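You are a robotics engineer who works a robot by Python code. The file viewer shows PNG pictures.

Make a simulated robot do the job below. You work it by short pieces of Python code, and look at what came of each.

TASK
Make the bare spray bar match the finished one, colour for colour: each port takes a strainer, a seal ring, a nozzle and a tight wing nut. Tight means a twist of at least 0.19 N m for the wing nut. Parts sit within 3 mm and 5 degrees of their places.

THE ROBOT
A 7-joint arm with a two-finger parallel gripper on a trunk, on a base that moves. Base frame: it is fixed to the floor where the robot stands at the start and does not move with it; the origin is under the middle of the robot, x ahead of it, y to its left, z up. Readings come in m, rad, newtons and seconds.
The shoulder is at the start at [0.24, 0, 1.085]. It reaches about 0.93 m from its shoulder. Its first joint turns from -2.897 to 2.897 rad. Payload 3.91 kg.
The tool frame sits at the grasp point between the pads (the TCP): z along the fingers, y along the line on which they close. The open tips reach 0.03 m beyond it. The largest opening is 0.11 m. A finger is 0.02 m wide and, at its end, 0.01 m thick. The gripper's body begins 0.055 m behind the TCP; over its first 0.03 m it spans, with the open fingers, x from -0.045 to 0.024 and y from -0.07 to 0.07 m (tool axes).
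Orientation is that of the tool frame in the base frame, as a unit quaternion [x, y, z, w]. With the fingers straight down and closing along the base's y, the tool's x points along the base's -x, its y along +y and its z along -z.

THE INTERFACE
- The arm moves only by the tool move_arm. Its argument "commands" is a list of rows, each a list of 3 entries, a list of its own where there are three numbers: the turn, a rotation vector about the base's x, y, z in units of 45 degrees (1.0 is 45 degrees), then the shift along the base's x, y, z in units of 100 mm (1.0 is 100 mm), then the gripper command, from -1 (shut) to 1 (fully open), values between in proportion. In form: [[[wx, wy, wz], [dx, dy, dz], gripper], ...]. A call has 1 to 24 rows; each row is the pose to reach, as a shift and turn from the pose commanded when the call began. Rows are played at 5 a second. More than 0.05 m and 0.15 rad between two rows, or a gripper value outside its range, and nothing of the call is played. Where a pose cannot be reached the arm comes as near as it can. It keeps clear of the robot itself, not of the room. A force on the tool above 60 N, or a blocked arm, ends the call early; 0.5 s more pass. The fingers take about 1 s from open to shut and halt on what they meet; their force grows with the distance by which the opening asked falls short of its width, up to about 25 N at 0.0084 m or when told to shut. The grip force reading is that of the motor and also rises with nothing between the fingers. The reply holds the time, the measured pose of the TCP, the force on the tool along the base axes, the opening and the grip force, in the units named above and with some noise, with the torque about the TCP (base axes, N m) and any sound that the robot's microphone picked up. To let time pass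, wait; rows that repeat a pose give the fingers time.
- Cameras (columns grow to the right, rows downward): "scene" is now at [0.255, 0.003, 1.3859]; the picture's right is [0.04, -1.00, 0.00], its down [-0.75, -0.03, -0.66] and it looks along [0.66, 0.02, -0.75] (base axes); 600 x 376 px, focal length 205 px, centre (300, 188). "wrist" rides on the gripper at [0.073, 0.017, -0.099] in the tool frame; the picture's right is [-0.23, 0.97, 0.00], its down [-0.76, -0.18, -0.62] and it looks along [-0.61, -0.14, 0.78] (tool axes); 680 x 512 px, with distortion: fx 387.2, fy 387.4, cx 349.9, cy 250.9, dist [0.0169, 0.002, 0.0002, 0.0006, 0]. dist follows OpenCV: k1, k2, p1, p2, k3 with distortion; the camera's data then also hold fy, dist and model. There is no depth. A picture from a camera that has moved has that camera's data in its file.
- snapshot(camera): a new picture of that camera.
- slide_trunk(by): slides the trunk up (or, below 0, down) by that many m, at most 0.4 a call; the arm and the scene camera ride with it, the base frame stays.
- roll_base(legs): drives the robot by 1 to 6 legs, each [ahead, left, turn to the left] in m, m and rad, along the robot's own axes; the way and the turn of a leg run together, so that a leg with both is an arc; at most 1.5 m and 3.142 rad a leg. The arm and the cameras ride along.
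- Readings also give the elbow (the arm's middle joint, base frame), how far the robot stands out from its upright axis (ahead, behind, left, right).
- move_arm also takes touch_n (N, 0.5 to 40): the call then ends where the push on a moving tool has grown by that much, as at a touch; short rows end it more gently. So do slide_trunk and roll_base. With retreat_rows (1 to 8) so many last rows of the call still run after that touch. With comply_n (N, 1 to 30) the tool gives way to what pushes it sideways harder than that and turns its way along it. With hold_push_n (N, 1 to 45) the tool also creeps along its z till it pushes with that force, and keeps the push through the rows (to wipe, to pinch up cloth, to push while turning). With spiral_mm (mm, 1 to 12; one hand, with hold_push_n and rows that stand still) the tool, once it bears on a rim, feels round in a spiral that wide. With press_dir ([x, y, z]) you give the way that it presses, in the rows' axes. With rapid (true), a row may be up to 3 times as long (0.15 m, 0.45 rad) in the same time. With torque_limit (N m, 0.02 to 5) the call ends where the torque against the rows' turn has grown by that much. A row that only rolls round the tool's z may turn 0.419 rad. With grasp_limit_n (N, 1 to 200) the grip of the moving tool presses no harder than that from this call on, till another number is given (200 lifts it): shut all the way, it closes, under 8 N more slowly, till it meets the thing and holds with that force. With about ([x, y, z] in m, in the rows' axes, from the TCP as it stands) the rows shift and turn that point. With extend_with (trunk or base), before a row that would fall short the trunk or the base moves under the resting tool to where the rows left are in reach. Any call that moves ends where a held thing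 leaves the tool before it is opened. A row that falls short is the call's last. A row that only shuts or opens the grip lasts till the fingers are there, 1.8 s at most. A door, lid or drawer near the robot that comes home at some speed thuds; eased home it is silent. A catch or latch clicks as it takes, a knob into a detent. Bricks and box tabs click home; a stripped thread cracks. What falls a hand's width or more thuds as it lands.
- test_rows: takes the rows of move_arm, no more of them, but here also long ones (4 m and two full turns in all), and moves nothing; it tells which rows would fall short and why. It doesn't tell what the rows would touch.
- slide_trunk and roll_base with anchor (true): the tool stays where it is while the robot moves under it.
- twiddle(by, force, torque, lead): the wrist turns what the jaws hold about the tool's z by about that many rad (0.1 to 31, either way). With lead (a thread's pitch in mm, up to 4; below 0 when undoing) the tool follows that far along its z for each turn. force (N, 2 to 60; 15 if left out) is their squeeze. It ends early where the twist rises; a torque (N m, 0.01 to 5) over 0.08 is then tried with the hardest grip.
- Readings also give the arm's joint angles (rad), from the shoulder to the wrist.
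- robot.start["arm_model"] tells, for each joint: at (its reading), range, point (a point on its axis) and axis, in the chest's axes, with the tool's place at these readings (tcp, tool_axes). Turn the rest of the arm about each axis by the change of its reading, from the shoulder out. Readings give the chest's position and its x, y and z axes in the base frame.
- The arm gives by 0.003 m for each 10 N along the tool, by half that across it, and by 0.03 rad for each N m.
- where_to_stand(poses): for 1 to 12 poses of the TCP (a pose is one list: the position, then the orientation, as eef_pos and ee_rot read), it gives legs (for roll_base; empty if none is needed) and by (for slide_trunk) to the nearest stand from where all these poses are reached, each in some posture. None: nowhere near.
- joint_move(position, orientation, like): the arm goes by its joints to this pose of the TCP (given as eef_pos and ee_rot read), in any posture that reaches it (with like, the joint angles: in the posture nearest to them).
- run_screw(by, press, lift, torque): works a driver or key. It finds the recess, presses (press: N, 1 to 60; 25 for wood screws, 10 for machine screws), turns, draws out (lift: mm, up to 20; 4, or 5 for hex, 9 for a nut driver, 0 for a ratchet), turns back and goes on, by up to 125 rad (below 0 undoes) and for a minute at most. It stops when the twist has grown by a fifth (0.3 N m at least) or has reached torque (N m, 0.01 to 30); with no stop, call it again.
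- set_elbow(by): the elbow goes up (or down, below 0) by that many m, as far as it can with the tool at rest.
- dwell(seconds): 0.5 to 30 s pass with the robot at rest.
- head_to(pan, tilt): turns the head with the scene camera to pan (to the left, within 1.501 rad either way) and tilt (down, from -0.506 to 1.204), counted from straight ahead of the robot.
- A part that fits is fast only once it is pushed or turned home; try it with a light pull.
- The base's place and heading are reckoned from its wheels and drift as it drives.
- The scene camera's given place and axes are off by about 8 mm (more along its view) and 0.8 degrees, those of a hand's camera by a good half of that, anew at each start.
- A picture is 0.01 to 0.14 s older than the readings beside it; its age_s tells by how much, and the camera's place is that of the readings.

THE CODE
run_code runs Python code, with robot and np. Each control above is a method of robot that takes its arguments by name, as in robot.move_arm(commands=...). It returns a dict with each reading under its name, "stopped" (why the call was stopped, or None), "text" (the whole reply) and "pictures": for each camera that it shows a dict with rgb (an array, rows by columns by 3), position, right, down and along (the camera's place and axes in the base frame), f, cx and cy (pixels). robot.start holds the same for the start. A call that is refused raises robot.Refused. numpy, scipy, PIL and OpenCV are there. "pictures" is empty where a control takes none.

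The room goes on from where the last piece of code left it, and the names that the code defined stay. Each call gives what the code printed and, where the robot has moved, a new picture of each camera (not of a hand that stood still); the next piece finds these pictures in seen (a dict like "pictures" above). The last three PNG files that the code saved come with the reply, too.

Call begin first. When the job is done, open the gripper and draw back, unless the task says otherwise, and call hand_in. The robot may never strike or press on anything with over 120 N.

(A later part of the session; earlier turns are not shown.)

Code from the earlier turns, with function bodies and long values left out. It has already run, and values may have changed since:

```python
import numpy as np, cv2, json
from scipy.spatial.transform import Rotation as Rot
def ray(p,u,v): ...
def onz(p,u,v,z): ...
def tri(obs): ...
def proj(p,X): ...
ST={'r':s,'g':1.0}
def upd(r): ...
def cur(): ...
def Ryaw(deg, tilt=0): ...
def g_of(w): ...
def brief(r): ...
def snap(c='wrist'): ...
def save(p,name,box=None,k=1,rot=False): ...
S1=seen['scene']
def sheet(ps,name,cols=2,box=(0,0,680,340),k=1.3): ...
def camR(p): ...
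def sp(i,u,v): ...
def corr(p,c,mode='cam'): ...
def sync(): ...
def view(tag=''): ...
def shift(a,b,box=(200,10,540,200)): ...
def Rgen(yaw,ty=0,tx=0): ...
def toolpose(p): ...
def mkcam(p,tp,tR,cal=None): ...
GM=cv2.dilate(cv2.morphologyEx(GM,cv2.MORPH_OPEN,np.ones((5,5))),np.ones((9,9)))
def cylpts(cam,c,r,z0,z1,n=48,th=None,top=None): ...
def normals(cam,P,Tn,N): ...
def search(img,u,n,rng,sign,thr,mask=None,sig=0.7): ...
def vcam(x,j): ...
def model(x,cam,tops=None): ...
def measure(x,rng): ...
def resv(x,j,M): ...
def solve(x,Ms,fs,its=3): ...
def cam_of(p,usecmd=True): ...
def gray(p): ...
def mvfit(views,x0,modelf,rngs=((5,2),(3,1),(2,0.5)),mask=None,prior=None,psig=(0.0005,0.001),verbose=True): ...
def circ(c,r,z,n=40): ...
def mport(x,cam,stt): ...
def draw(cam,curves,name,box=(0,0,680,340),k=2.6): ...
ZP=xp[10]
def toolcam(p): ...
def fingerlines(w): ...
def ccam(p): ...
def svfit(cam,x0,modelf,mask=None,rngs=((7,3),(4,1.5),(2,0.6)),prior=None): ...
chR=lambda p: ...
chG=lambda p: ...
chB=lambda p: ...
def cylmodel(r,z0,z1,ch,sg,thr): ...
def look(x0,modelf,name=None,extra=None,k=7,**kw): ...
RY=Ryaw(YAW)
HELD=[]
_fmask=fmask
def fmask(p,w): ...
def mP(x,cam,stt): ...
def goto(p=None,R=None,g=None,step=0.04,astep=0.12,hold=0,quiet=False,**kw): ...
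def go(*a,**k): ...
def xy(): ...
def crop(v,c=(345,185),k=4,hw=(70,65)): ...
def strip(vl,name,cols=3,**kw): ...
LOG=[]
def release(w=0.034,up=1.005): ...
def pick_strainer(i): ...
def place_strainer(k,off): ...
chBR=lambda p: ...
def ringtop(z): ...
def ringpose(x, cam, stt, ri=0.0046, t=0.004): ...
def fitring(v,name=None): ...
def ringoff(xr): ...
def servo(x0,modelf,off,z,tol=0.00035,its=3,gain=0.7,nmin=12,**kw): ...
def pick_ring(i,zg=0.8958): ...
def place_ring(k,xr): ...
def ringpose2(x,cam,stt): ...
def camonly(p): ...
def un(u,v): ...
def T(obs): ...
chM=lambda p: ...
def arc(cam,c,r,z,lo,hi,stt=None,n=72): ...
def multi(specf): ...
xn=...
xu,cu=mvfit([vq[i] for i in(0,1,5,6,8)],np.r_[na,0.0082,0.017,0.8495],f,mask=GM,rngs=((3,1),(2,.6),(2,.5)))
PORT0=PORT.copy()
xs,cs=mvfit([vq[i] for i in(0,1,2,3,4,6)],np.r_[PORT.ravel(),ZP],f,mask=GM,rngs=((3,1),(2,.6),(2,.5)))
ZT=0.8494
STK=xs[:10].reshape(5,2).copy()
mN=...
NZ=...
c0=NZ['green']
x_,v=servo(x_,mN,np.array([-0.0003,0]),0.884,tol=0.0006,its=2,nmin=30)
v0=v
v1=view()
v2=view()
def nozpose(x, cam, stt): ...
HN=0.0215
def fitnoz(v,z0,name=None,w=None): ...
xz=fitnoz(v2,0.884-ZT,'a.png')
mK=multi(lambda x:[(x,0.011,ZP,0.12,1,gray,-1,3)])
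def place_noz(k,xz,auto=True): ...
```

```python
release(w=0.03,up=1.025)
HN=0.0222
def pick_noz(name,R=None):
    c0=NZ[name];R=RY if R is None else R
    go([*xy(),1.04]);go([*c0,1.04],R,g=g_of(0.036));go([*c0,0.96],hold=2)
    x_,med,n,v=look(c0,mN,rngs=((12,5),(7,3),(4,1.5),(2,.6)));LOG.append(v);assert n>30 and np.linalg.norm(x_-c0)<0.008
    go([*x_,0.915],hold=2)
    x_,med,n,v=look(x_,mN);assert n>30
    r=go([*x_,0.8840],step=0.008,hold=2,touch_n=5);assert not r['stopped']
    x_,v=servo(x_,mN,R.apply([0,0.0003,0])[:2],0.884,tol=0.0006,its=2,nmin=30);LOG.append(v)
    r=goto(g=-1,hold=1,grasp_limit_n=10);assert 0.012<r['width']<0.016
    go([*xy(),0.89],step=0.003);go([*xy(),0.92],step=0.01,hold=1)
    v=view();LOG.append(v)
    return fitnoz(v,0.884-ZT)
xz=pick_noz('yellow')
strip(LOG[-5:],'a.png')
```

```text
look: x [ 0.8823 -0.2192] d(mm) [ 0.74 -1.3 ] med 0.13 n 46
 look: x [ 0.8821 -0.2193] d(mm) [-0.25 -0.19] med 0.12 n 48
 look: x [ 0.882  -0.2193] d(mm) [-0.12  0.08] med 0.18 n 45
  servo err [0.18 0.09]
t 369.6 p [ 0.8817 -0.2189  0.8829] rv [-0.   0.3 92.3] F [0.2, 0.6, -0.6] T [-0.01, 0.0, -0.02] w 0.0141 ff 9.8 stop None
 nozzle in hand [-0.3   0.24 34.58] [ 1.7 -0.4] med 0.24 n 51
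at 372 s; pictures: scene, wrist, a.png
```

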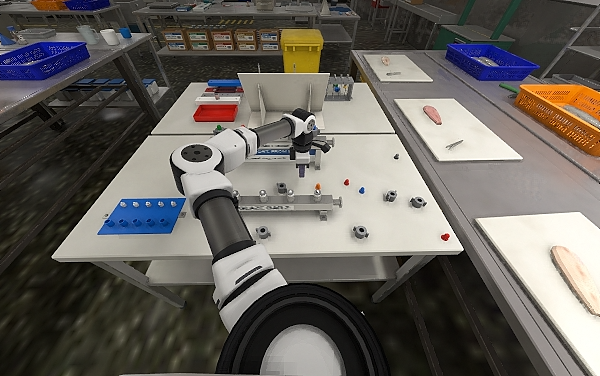

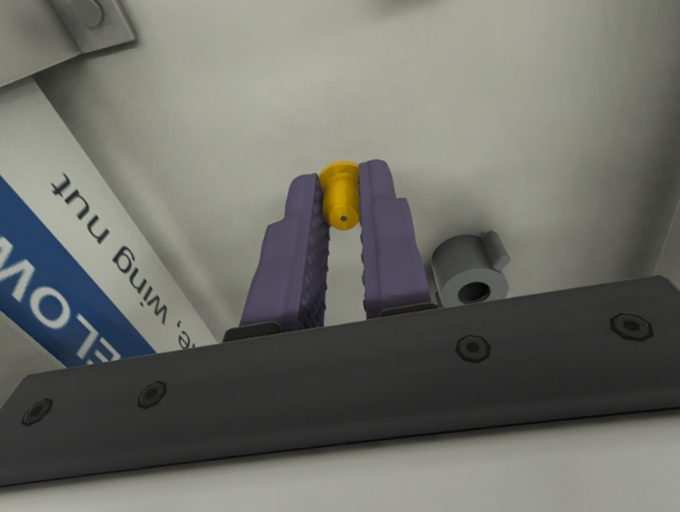

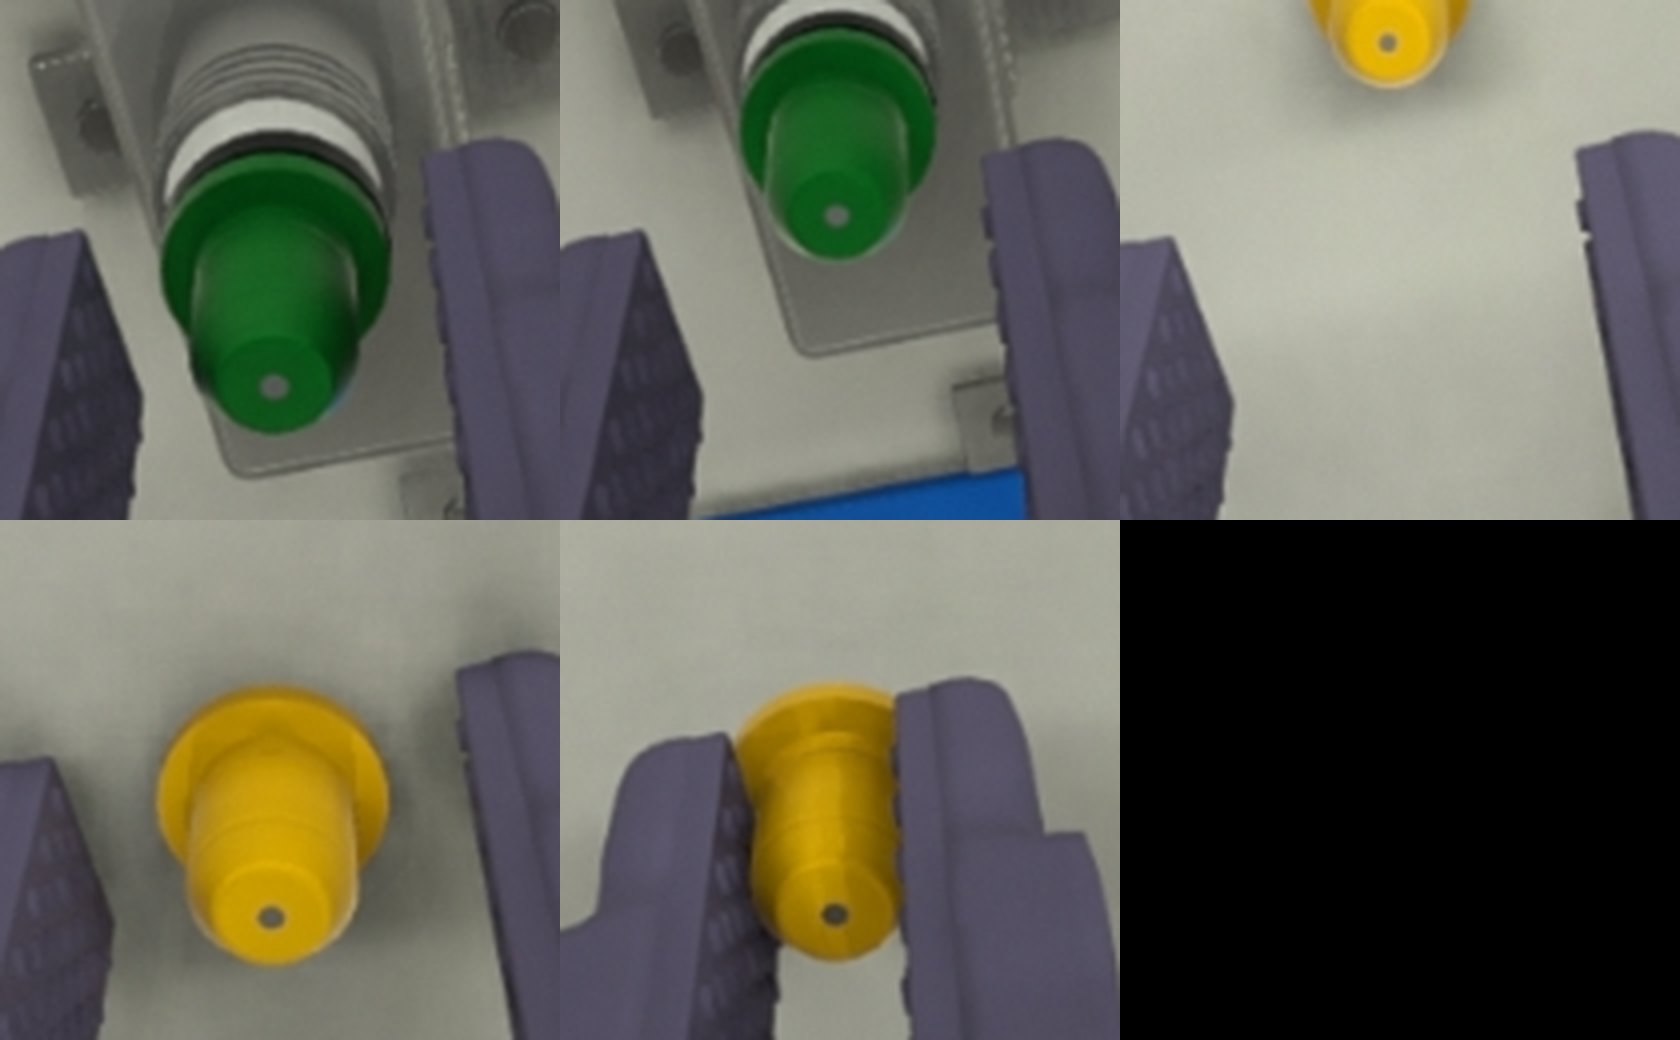

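```python
place_noz(2,xz)
xz=pick_noz('red1');place_noz(3,xz)
strip(LOG[-13:],'a.png',5,k=2)
S2=snap('scene')
print(tri([(S1,441,87),(S2,394,99)]),tri([(S1,509,147),(S2,441,161)]),tri([(S1,557,203),(S2,476,218)]))
```

```text
look: x [ 0.7265 -0.092 ] d(mm) [ 0.75 -0.46] med 0.08 n 34
 look: x [ 0.7267 -0.0914] d(mm) [0.38 0.45] med 0.07 n 32
 look: x [ 0.7261 -0.0913] d(mm) [-0.63  0.44] med 0.07 n 31
  servo err [-0.37  0.15]
t 379.3 p [ 0.7246 -0.0895  0.9922] rv [-0.   0.3 92.3] F [0.1, 0.4, 0.1] T [0.01, -0.04, 0.03] w 0.0141 ff 9.2 stop touch
  expected seat 0.9913895952615707
 look: x [ 0.8729 -0.4043] d(mm) [ 1.4  -2.26] med 0.09 n 48
 look: x [ 0.8726 -0.4034] d(mm) [-0.27  0.85] med 0.07 n 48
 look: x [ 0.8727 -0.4037] d(mm) [ 0.12 -0.27] med 0.05 n 47
  servo err [ 0.42 -0.25]
t 389.9 p [ 0.8723 -0.4028  0.8844] rv [-0.   0.3 92.4] F [0.6, 0.5, 0.1] T [0.03, 0.02, 0.02] w 0.0145 ff 9.7 stop None
 nozzle in hand [ 0.16  0.29 34.56] [ 0.4 -0.8] med 0.15 n 60
 look: x [ 0.7309 -0.1835] d(mm) [ 1.17 -1.77] med 0.06 n 34
 look: x [ 0.7304 -0.1828] d(mm) [-0.09 -0.31] med 0.06 n 33
  servo err [ 0.19 -0.14]
t 398.9 p [ 0.7292 -0.1815  0.9914] rv [-0.   0.3 92.4] F [-0.2, -0.2, 0.3] T [0.0, 0.02, 0.01] w 0.0144 ff 9.9 stop touch
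  expected seat 0.9913721234313446
(array([ 1.5984, -0.8256,  0.842 ]), [np.float64(0.0025201859444516942), np.float64(0.002520185944451679)]) (array([ 0.9711, -0.8299,  0.8654]), [np.float64(0.0052683526669257755), np.float64(0.0052683526669261675)]) (array([ 0.7092, -0.8555,  0.8278]), [np.float64(0.0024213503533820615), np.float64(0.0024213503533821817)])
at 401 s; pictures: scene, wrist, a.png
```

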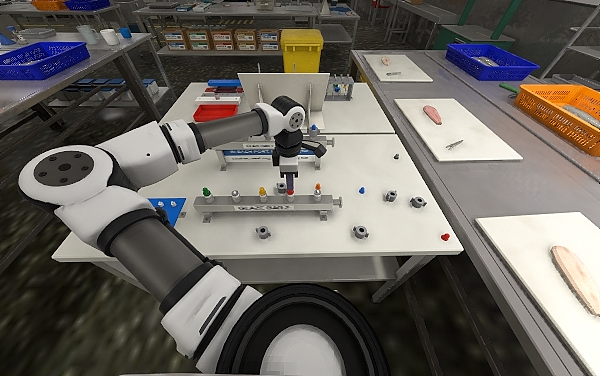

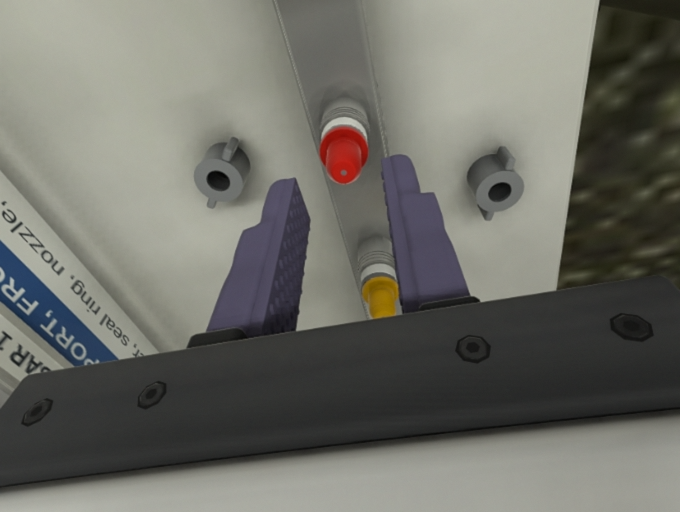

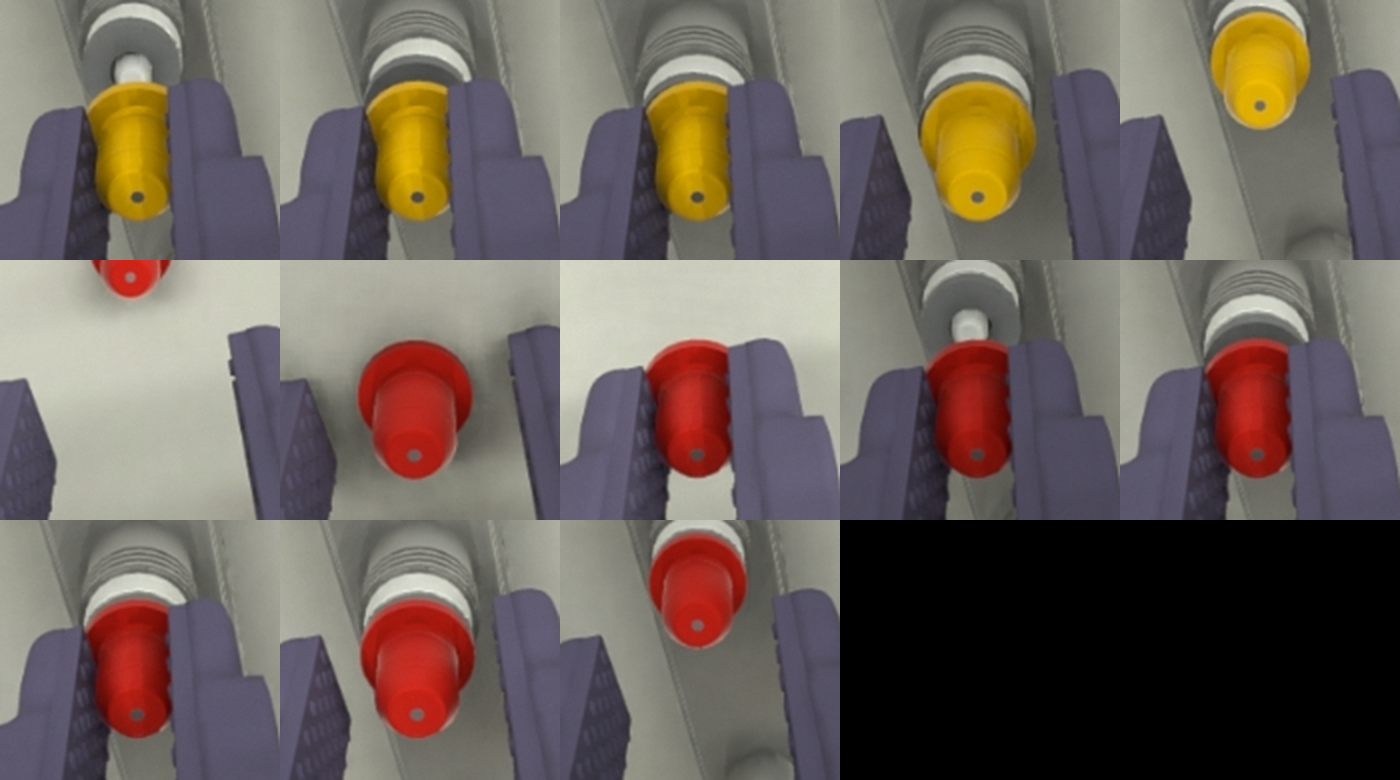

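```python
NZ['blue']=np.array([0.831,-0.459]);NZ['red2']=np.array([0.635,-0.699])
xz=pick_noz('blue');place_noz(4,xz)
xz=pick_noz('red2')
print(ST['r']['joint angles'])
strip(LOG[-11:],'a.png',5,k=2)
```

```text
look: x [ 0.8313 -0.4587] d(mm) [0.33 0.27] med 0.11 n 47
 look: x [ 0.8307 -0.4595] d(mm) [-0.61 -0.72] med 0.11 n 48
 look: x [ 0.8308 -0.4596] d(mm) [ 0.05 -0.18] med 0.10 n 47
  servo err [ 0.35 -0.16]
t 409.9 p [ 0.8301 -0.4583  0.8842] rv [-0.   0.3 92.4] F [0.5, -0.9, 0.1] T [-0.01, -0.01, 0.03] w 0.014 ff 9.8 stop None
 nozzle in hand [ 0.01  0.38 34.59] [ 0.5 -1.2] med 0.10 n 60
 look: x [ 0.7337 -0.271 ] d(mm) [ 1.35 -0.07] med 0.06 n 34
 look: x [ 0.7332 -0.2718] d(mm) [ 0.04 -0.85] med 0.06 n 33
 look: x [ 0.7336 -0.2725] d(mm) [ 0.13 -1.02] med 0.08 n 33
 look: x [ 0.733  -0.2723] d(mm) [-0.89 -0.07] med 0.05 n 32
 look: x [ 0.7326 -0.2722] d(mm) [-0.9  0. ] med 0.06 n 32
  servo err [-0.52  0.03]
t 420.5 p [ 0.7324 -0.2716  0.9933] rv [-0.   0.3 92.4] F [0.1, 0.6, 0.7] T [-0.02, 0.02, 0.01] w 0.014 ff 10.0 stop touch
  expected seat 0.9913987948036106
 look: x [ 0.6321 -0.6982] d(mm) [-2.9   0.81] med 0.08 n 47
 look: x [ 0.6326 -0.6984] d(mm) [ 0.52 -0.18] med 0.06 n 46
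 look: x [ 0.6325 -0.6987] d(mm) [-0.14 -0.37] med 0.07 n 47
  servo err [ 0.16 -0.35]
t 431.8 p [ 0.6321 -0.6975  0.8824] rv [-0.1  0.3 92.4] F [0.1, -0.1, 0.4] T [-0.01, 0.01, 0.02] w 0.0143 ff 9.6 stop None
 nozzle in hand [-0.07  0.26 34.53] [ 0.1 -0.5] med 0.10 n 59
[0.251, 1.695, 1.796, 1.44, 1.415, 1.361, -0.134]
at 434 s; pictures: scene, wrist, a.png
```

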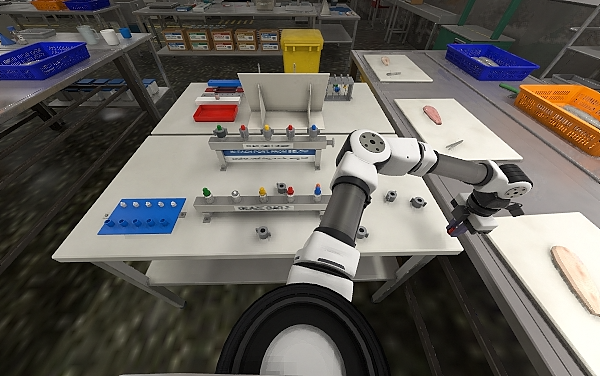

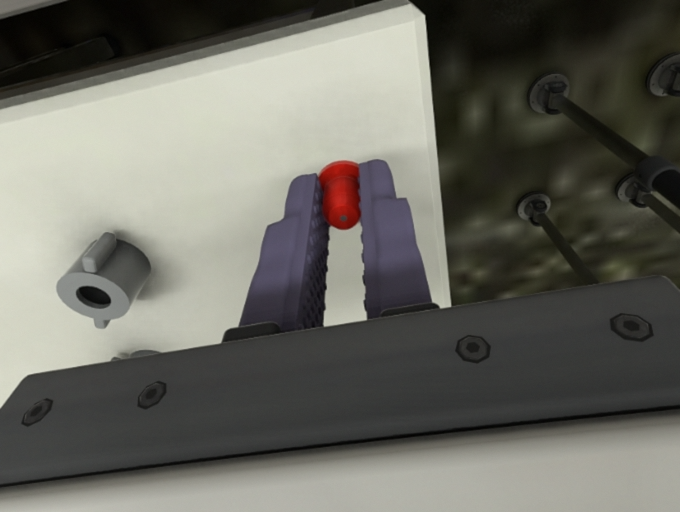

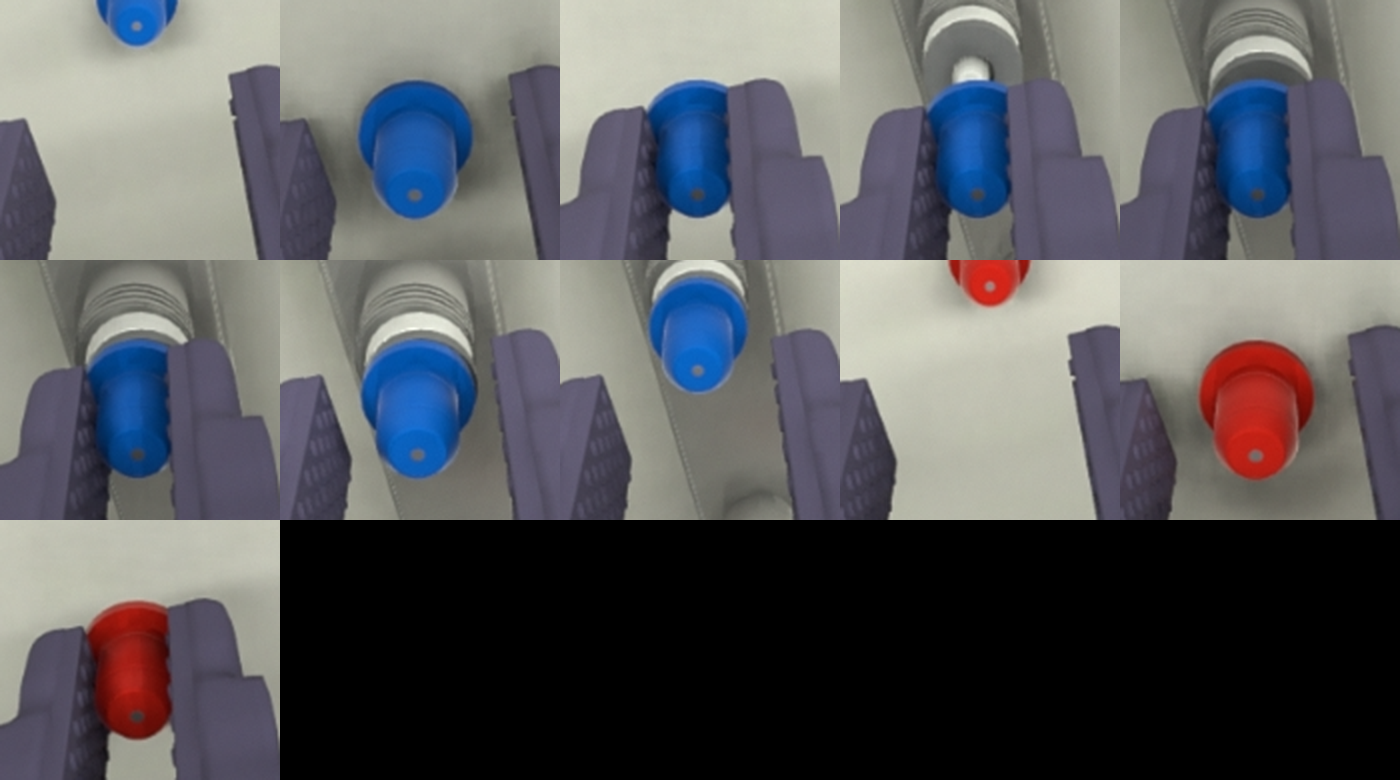

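```python
place_noz(1,xz)
vr=[]
go([*xy(),1.06],g=1)
for (x_,y_,z_,yaw,ty) in [(0.70,0.04,1.05,12,-12),(0.70,-0.10,1.05,12,-12),(0.71,-0.23,1.05,12,-12),(0.73,-0.24,1.05,190,0),(0.73,-0.10,1.05,190,0),(0.72,0.04,1.05,190,0)]:
    r=go([x_,y_,z_],Rgen(yaw,ty),hold=3)
    vr.append(view('noz'))
sheet(vr[:4],'a.png');sheet(vr[4:],'b.png')
def mtip(x,cam,stt): return [(*circ(x[3*i:3*i+2],0.00115,x[3*i+2],16),chM,-1,4) for i in range(5)]+[(*circ(x[3*i:3*i+2],0.0,x[3*i+2],1),chM,-1,400) for i in range(0)],None
xt,ct=mvfit(vr,np.c_[STK,np.full(5,0.979)].ravel(),mtip,mask=GM,rngs=((4,2),(3,1),(2,.5)));print(xt.reshape(5,3))
```

```text
look: x [ 0.7234 -0.0028] d(mm) [ 1.24 -0.93] med 0.04 n 33
 look: x [ 0.723  -0.0022] d(mm) [0.1  0.19] med 0.06 n 32
  servo err [0.36 0.12]
t 443.2 p [ 0.7222 -0.0009  0.9908] rv [-0.3 -0.1 92.4] F [0.2, -0.7, 0.4] T [-0.04, -0.02, -0.03] w 0.0143 ff 9.5 stop touch
  expected seat 0.9913441289055173
med 0.198 n 255
[[ 0.7193  0.089   0.9787]
 [ 0.7222 -0.0014  0.9788]
 [ 0.7256 -0.091   0.9793]
 [ 0.7301 -0.1815  0.9792]
 [ 0.7328 -0.2704  0.9793]]
at 462 s; pictures: scene, wrist, a.png, b.png
```

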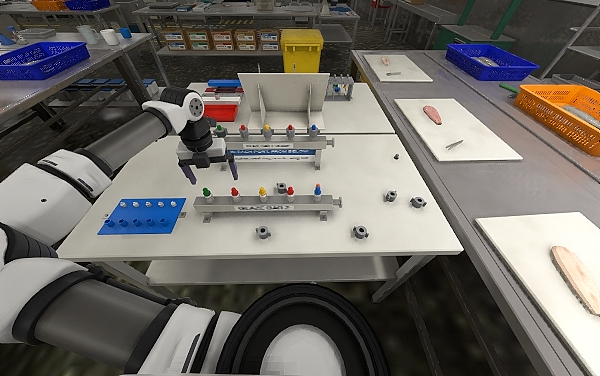

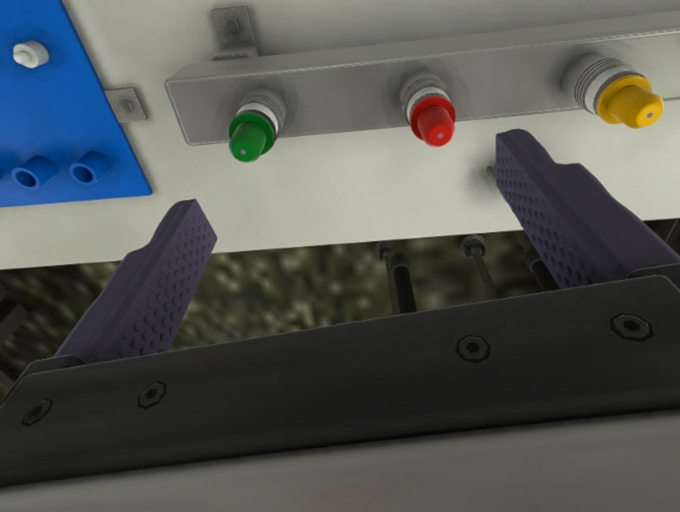

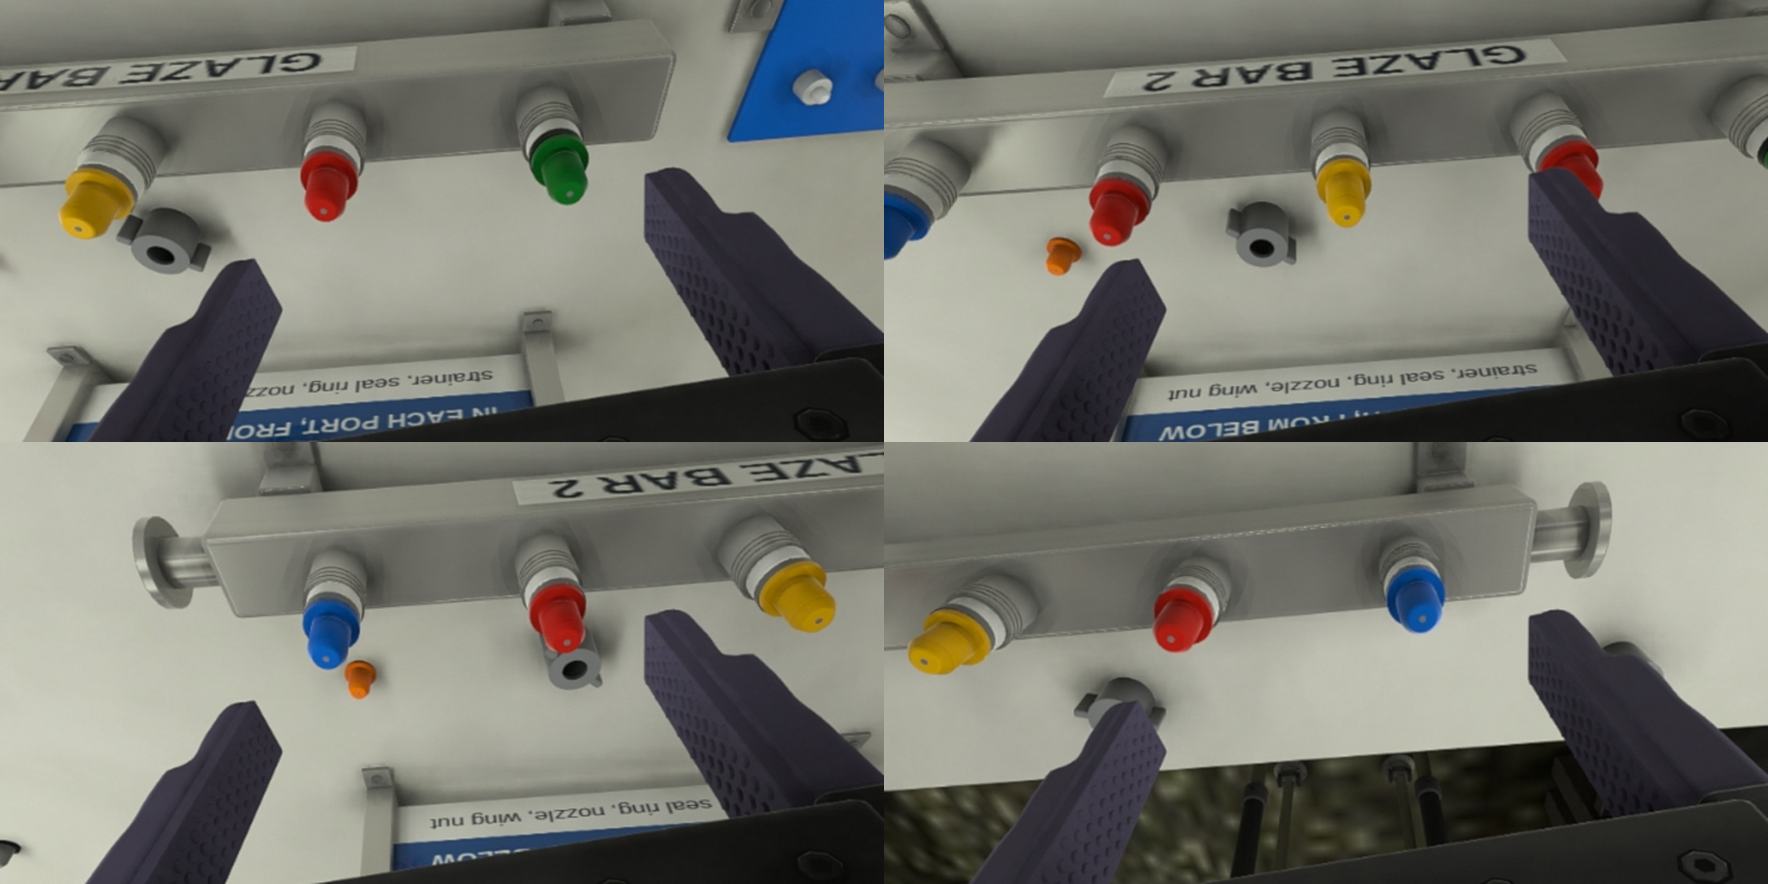

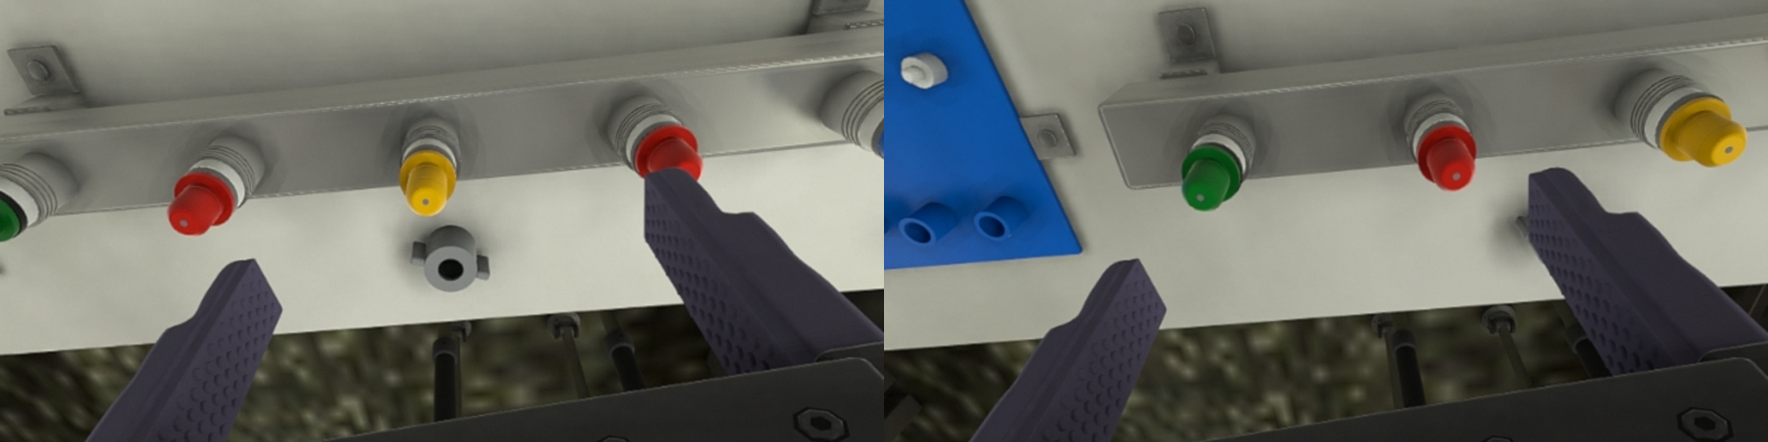

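```python
TIP=xt.reshape(5,3).copy()
ZN=ZT+0.0279
mU=multi(lambda x:[(x,0.008,ZN+(x[2] if len(x)>2 else 0),-1,1,gray,1,5),(x,0.0169,ZN+(x[2] if len(x)>2 else 0),-0.85,-0.1,gray,1,4)])
def wingbox(c,a,ztop,r1=0.026,t=0.0025,d0=0.002,d1=0.019):
    u=np.array([np.cos(a),np.sin(a)]);w=np.array([-u[1],u[0]])
    return np.array([[*(np.array(c[:2])+s*r1*u+q*t*w),ztop-d] for s in(-1,1) for q in(-1,1) for d in(d0,d1)])
def wingangle(cam,c,ztop,w=0.11,name=None):
    g=gray(cam);ctr=proj(cam,[*c[:2],ztop])[0]
    body=np.zeros((512,680),np.uint8);cv2.fillConvexPoly(body,cv2.convexHull((proj(cam,np.r_[circ(c,0.0178,ztop)[0],circ(c,0.0178,ztop-0.028)[0]])*16).astype(np.int32)),1,shift=4)
    zone=np.zeros_like(body);cv2.fillConvexPoly(zone,cv2.convexHull(proj(cam,np.r_[circ(c,0.029,ztop)[0],circ(c,0.029,ztop-0.02)[0]]).astype(np.int32)),1)
    ok=(zone>0)&(body==0)&(_fmask(cam,w)==0)
    rgb=cam['rgb'].astype(np.float32);f=cv2.GaussianBlur((rgb[...,1]-rgb[...,2])/(rgb[...,1]+10),(0,0),0.8)*-300-g*0.5
    f=f-np.median(f[ok]);sc=[];an=np.radians(np.arange(0,180,1.))
    thr=0.4*np.percentile(f[ok],98)
    for a in an:
        m=np.zeros_like(body);cv2.fillConvexPoly(m,cv2.convexHull((proj(cam,wingbox(c,a,ztop))*16).astype(np.int32)),1,shift=4)
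        sc.append((np.clip(f,0,2*thr)-thr)[ok&(m>0)].sum())
    a=an[int(np.argmax(sc))]
    if name:
        B_=wingbox(c,a,ztop);cv=[np.linspace(B_[i],B_[j],14) for i,j in[(0,2),(4,6),(0,4),(2,6),(0,1),(2,3),(4,5),(6,7),(1,3),(5,7)]]+[circ(c,0.008,ztop)[0],circ(c,0.0169,ztop)[0]]
        ci=ctr.astype(int);draw(cam,cv,name,(ci[0]-75,ci[1]-75,ci[0]+75,ci[1]+60),7)
    return np.degrees(a)
NUT={'E':np.array([0.632,-0.0946]),'A':np.array([0.8288,-0.141]),'B':np.array([0.640,-0.417]),'C':np.array([0.798,-0.561])}
go([0.70,0.0,1.06],RY,g=g_of(0.06));go([*NUT['E'],1.06]);go([*NUT['E'],1.0],hold=2)
x_,med,n,v=look(NUT['E'],mU)
print(wingangle(ccam(v),x_,ZN,0.06,'a.png'))
print('A',[wingangle(cu[j],xu[:2],ZN,0.11,'b.png') for j in range(5)])
```

```text
look: x [ 0.6343 -0.0948] d(mm) [ 2.3  -0.23] med 0.13 n 81
73.0
A [np.float64(53.0), np.float64(52.0), np.float64(52.0), np.float64(54.0), np.float64(54.0)]
at 468 s; pictures: scene, wrist, a.png, b.png
```

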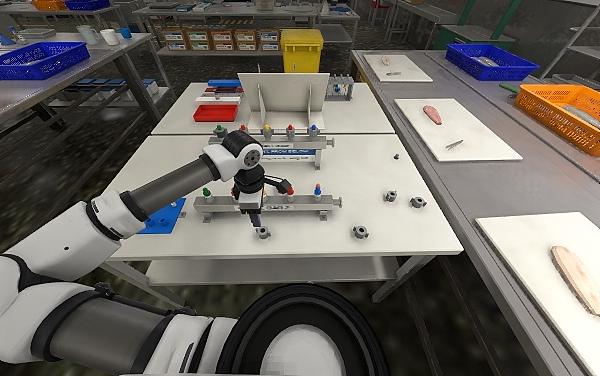

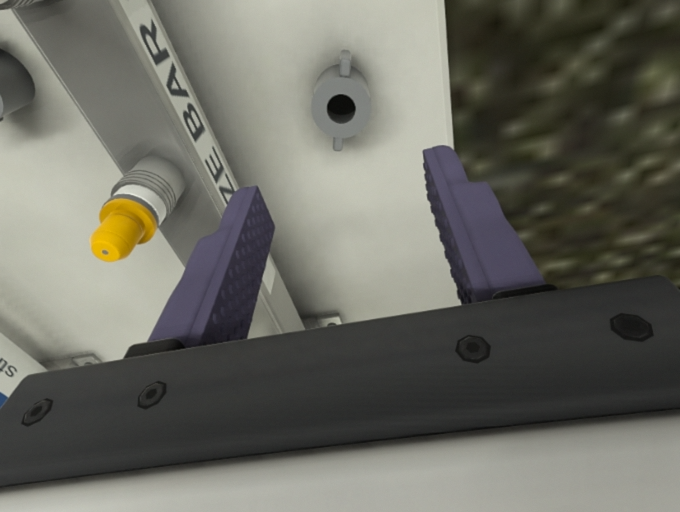

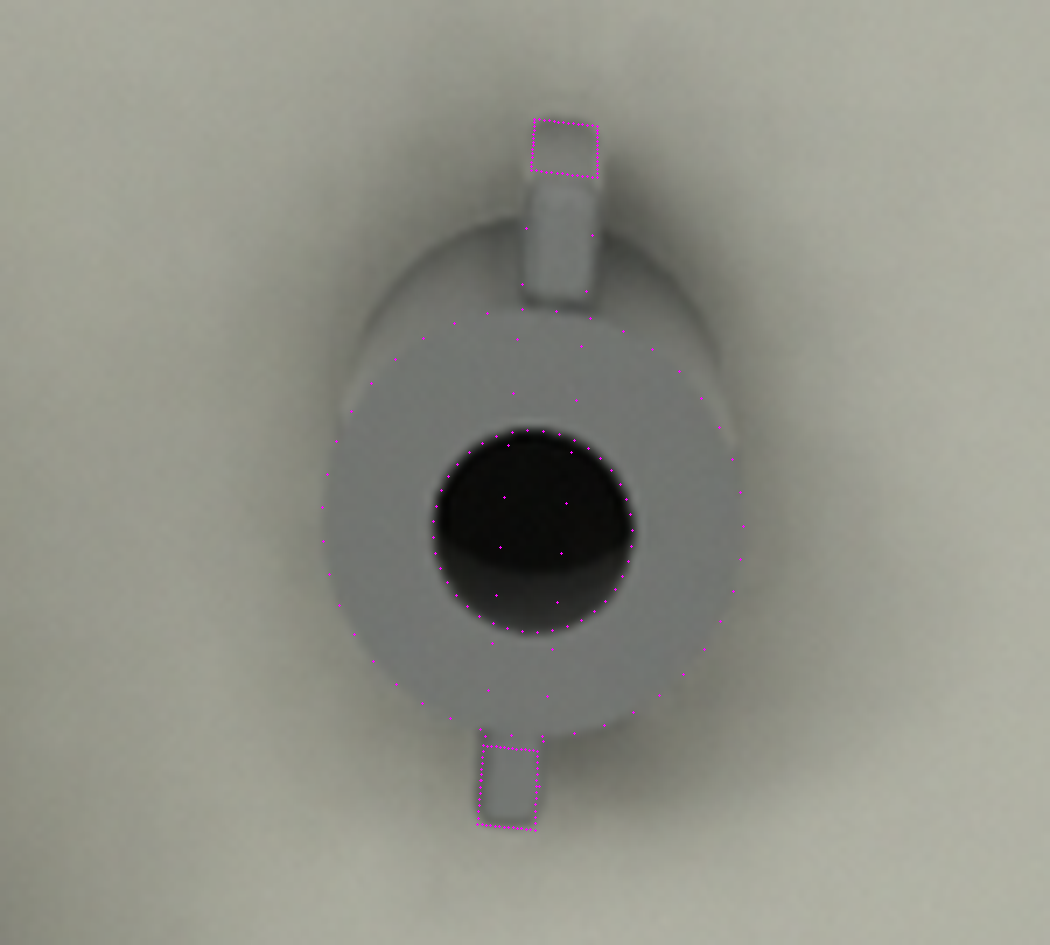

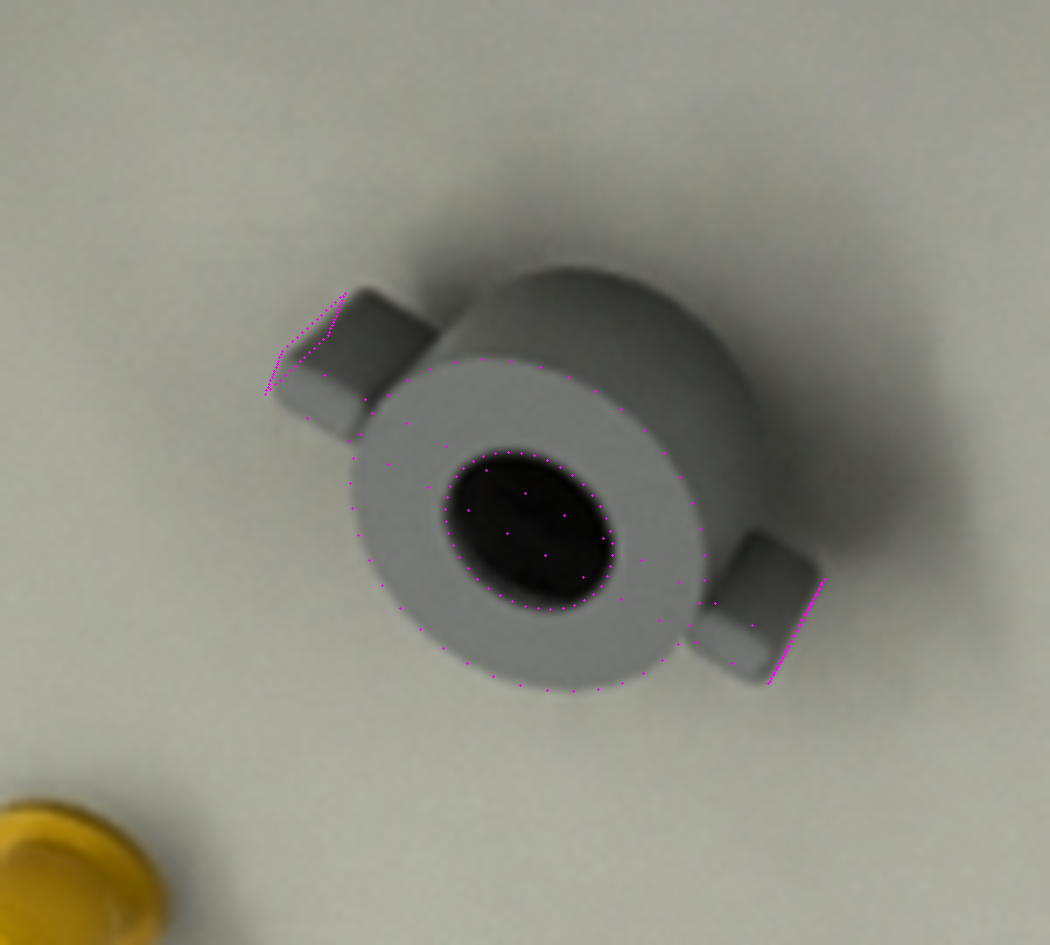

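```python
tc=toolcam(v)
print('rail corners',proj(tc,[[0.024,-0.07,-0.055],[0.024,0.07,-0.055],[0.024,-0.06,-0.055],[0.024,0.06,-0.055]]))
for u_ in[(25,375),(665,277)]: print(onz(tc,*u_,-0.055))
ZG=0.8905
go([*x_,0.93],g=g_of(0.05),hold=2)
x_,med,n,v=look(x_,mU)
v0=v
r=goto([*x_,0.91],step=0.008,hold=1,touch_n=3)
p=snap('scene');save(p,'a.png',(190,140,340,260),8)
```

```text
rail corners [[-51.2076 384.9483]
 [781.9929 252.7908]
 [ -4.4993 377.1761]
 [700.975  265.0463]]
[ 0.0233 -0.0544 -0.055 ]
[ 0.0226  0.0557 -0.055 ]
 look: x [ 0.6336 -0.0951] d(mm) [-0.68 -0.24] med 0.26 n 90
t 469.9 p [ 0.632  -0.0944  0.9104] rv [-0.  -0.  92.1] F [0.0, 0.1, 0.1] T [0.0, 0.02, 0.01] w 0.0508 ff 0.1 stop None
at 470 s; pictures: scene, wrist, a.png
```

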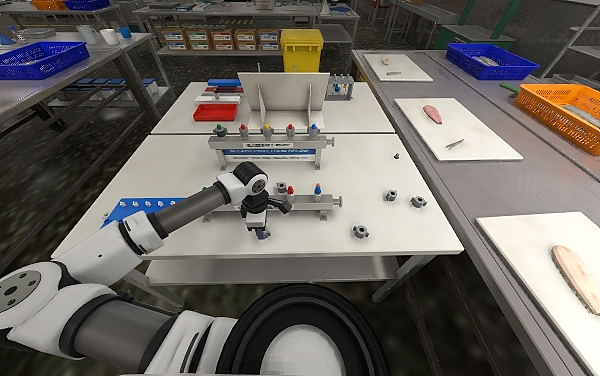

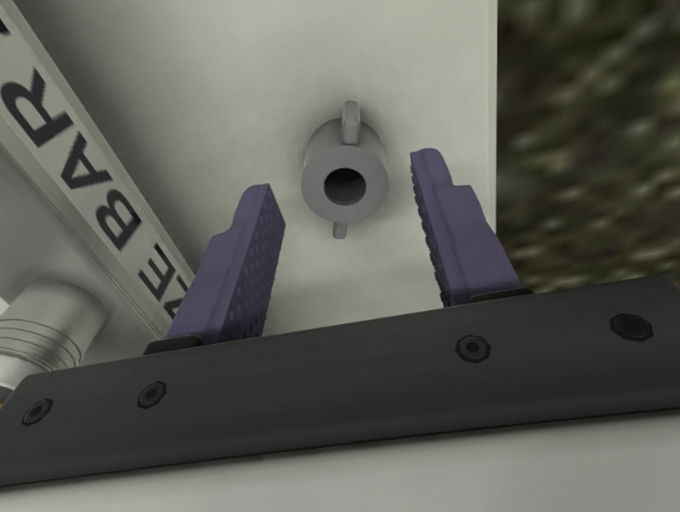

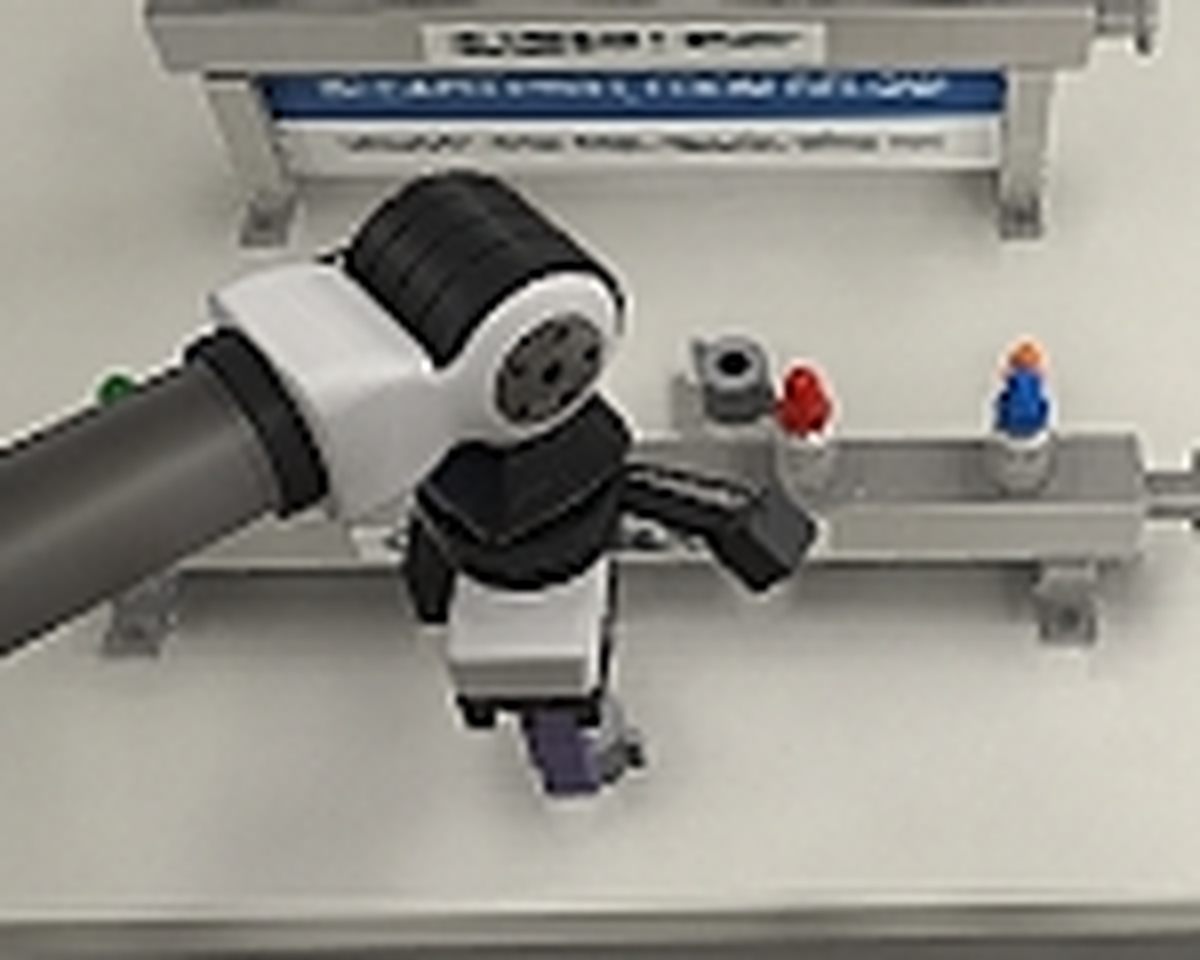

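```python
mUh=multi(lambda x:[(x,0.008,ZN+(x[2] if len(x)>2 else 0),-1,1,gray,1,5)])
r=goto([*x_,ZG],step=0.008,hold=2,touch_n=4)
x_,v=servo(x_,mUh,RY.apply([0,0.0003,0])[:2],ZG,tol=0.0006,its=2,nmin=30);v0=v
r=goto(g=-1,hold=1,grasp_limit_n=20)
v1=view()
go([*xy(),0.897],step=0.003);go([*xy(),0.93],step=0.01,hold=1)
v2=view()
def nutpose(x,cam,stt):
    Rr=Rot.from_rotvec([x[3],x[4],0]);o=Rr.inv().apply(cam['position']-x[:3])
    th=np.arange(72)*2*np.pi/72;N=np.c_[np.cos(th),np.sin(th),0*th];Tn=np.c_[-N[:,1],N[:,0],0*th]
    if stt is None: stt=(N[:,:2]@o[:2]/np.linalg.norm(o[:2]))
    f=lambda r,z,m,ch,sg,thr:(x[:3]+Rr.apply(r*N[m]+[0,0,z]),Rr.apply(Tn[m]),Rr.apply(N[m]),ch,sg,thr)
    return [f(0.008,0,stt>-2,gray,1,4),f(0.0169,0,stt<-0.3,gray,1,4),f(0.0169,0.0279,stt>0.3,gray,1,3)],stt
def fitnut(v,z0,name=None,w=None):
    c=toolcam(v);x,med,n=svfit(c,[0,0.0003,z0,0,0],nutpose,_fmask(v,w or ST['r']['width']),rngs=((4,2),(2.5,1),(1.5,.5),(1.5,.4)),prior=[.002,.002,.0005,.1,.1])
    print(' nut in hand',(x[:3]*1000).round(2),np.degrees(x[3:]).round(1),'med %.2f n %d'%(med,n))
    if name: draw(c,[a[0] for a in nutpose(x,c,None)[0]],name,(265,110,425,290),6)
    return x
fitnut(v0,ZG-ZN,w=0.05);fitnut(v1,ZG-ZN);xw=fitnut(v2,ZG-ZN,'a.png')
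```

```text
t 471.5 p [ 0.6329 -0.0941  0.8916] rv [-0.  -0.  92.1] F [-0.2, -0.8, 0.3] T [-0.01, -0.01, 0.03] w 0.0501 ff 0.0 stop None
 look: x [ 0.6328 -0.0954] d(mm) [-0.84 -0.36] med 0.34 n 72
 look: x [ 0.6324 -0.0958] d(mm) [-0.82 -0.53] med 0.28 n 72
 look: x [ 0.6331 -0.0962] d(mm) [ 0.2  -0.52] med 0.29 n 72
  servo err [ 0.5  -0.51]
t 474.3 p [ 0.6319 -0.0941  0.8906] rv [-0.  -0.  92.1] F [0.2, -0.6, 0.4] T [0.0, 0.0, -0.01] w 0.0315 ff 19.7 stop None
 nut in hand [ 0.64 -0.16 13.05] [ 0.3 -0.6] med 0.20 n 117
 nut in hand [ 0.62  0.48 12.99] [ 0.2 -0.6] med 0.23 n 110
 nut in hand [ 0.17  0.29 13.54] [-0.1 -0.1] med 0.26 n 90
at 477 s; pictures: scene, wrist, a.png
```

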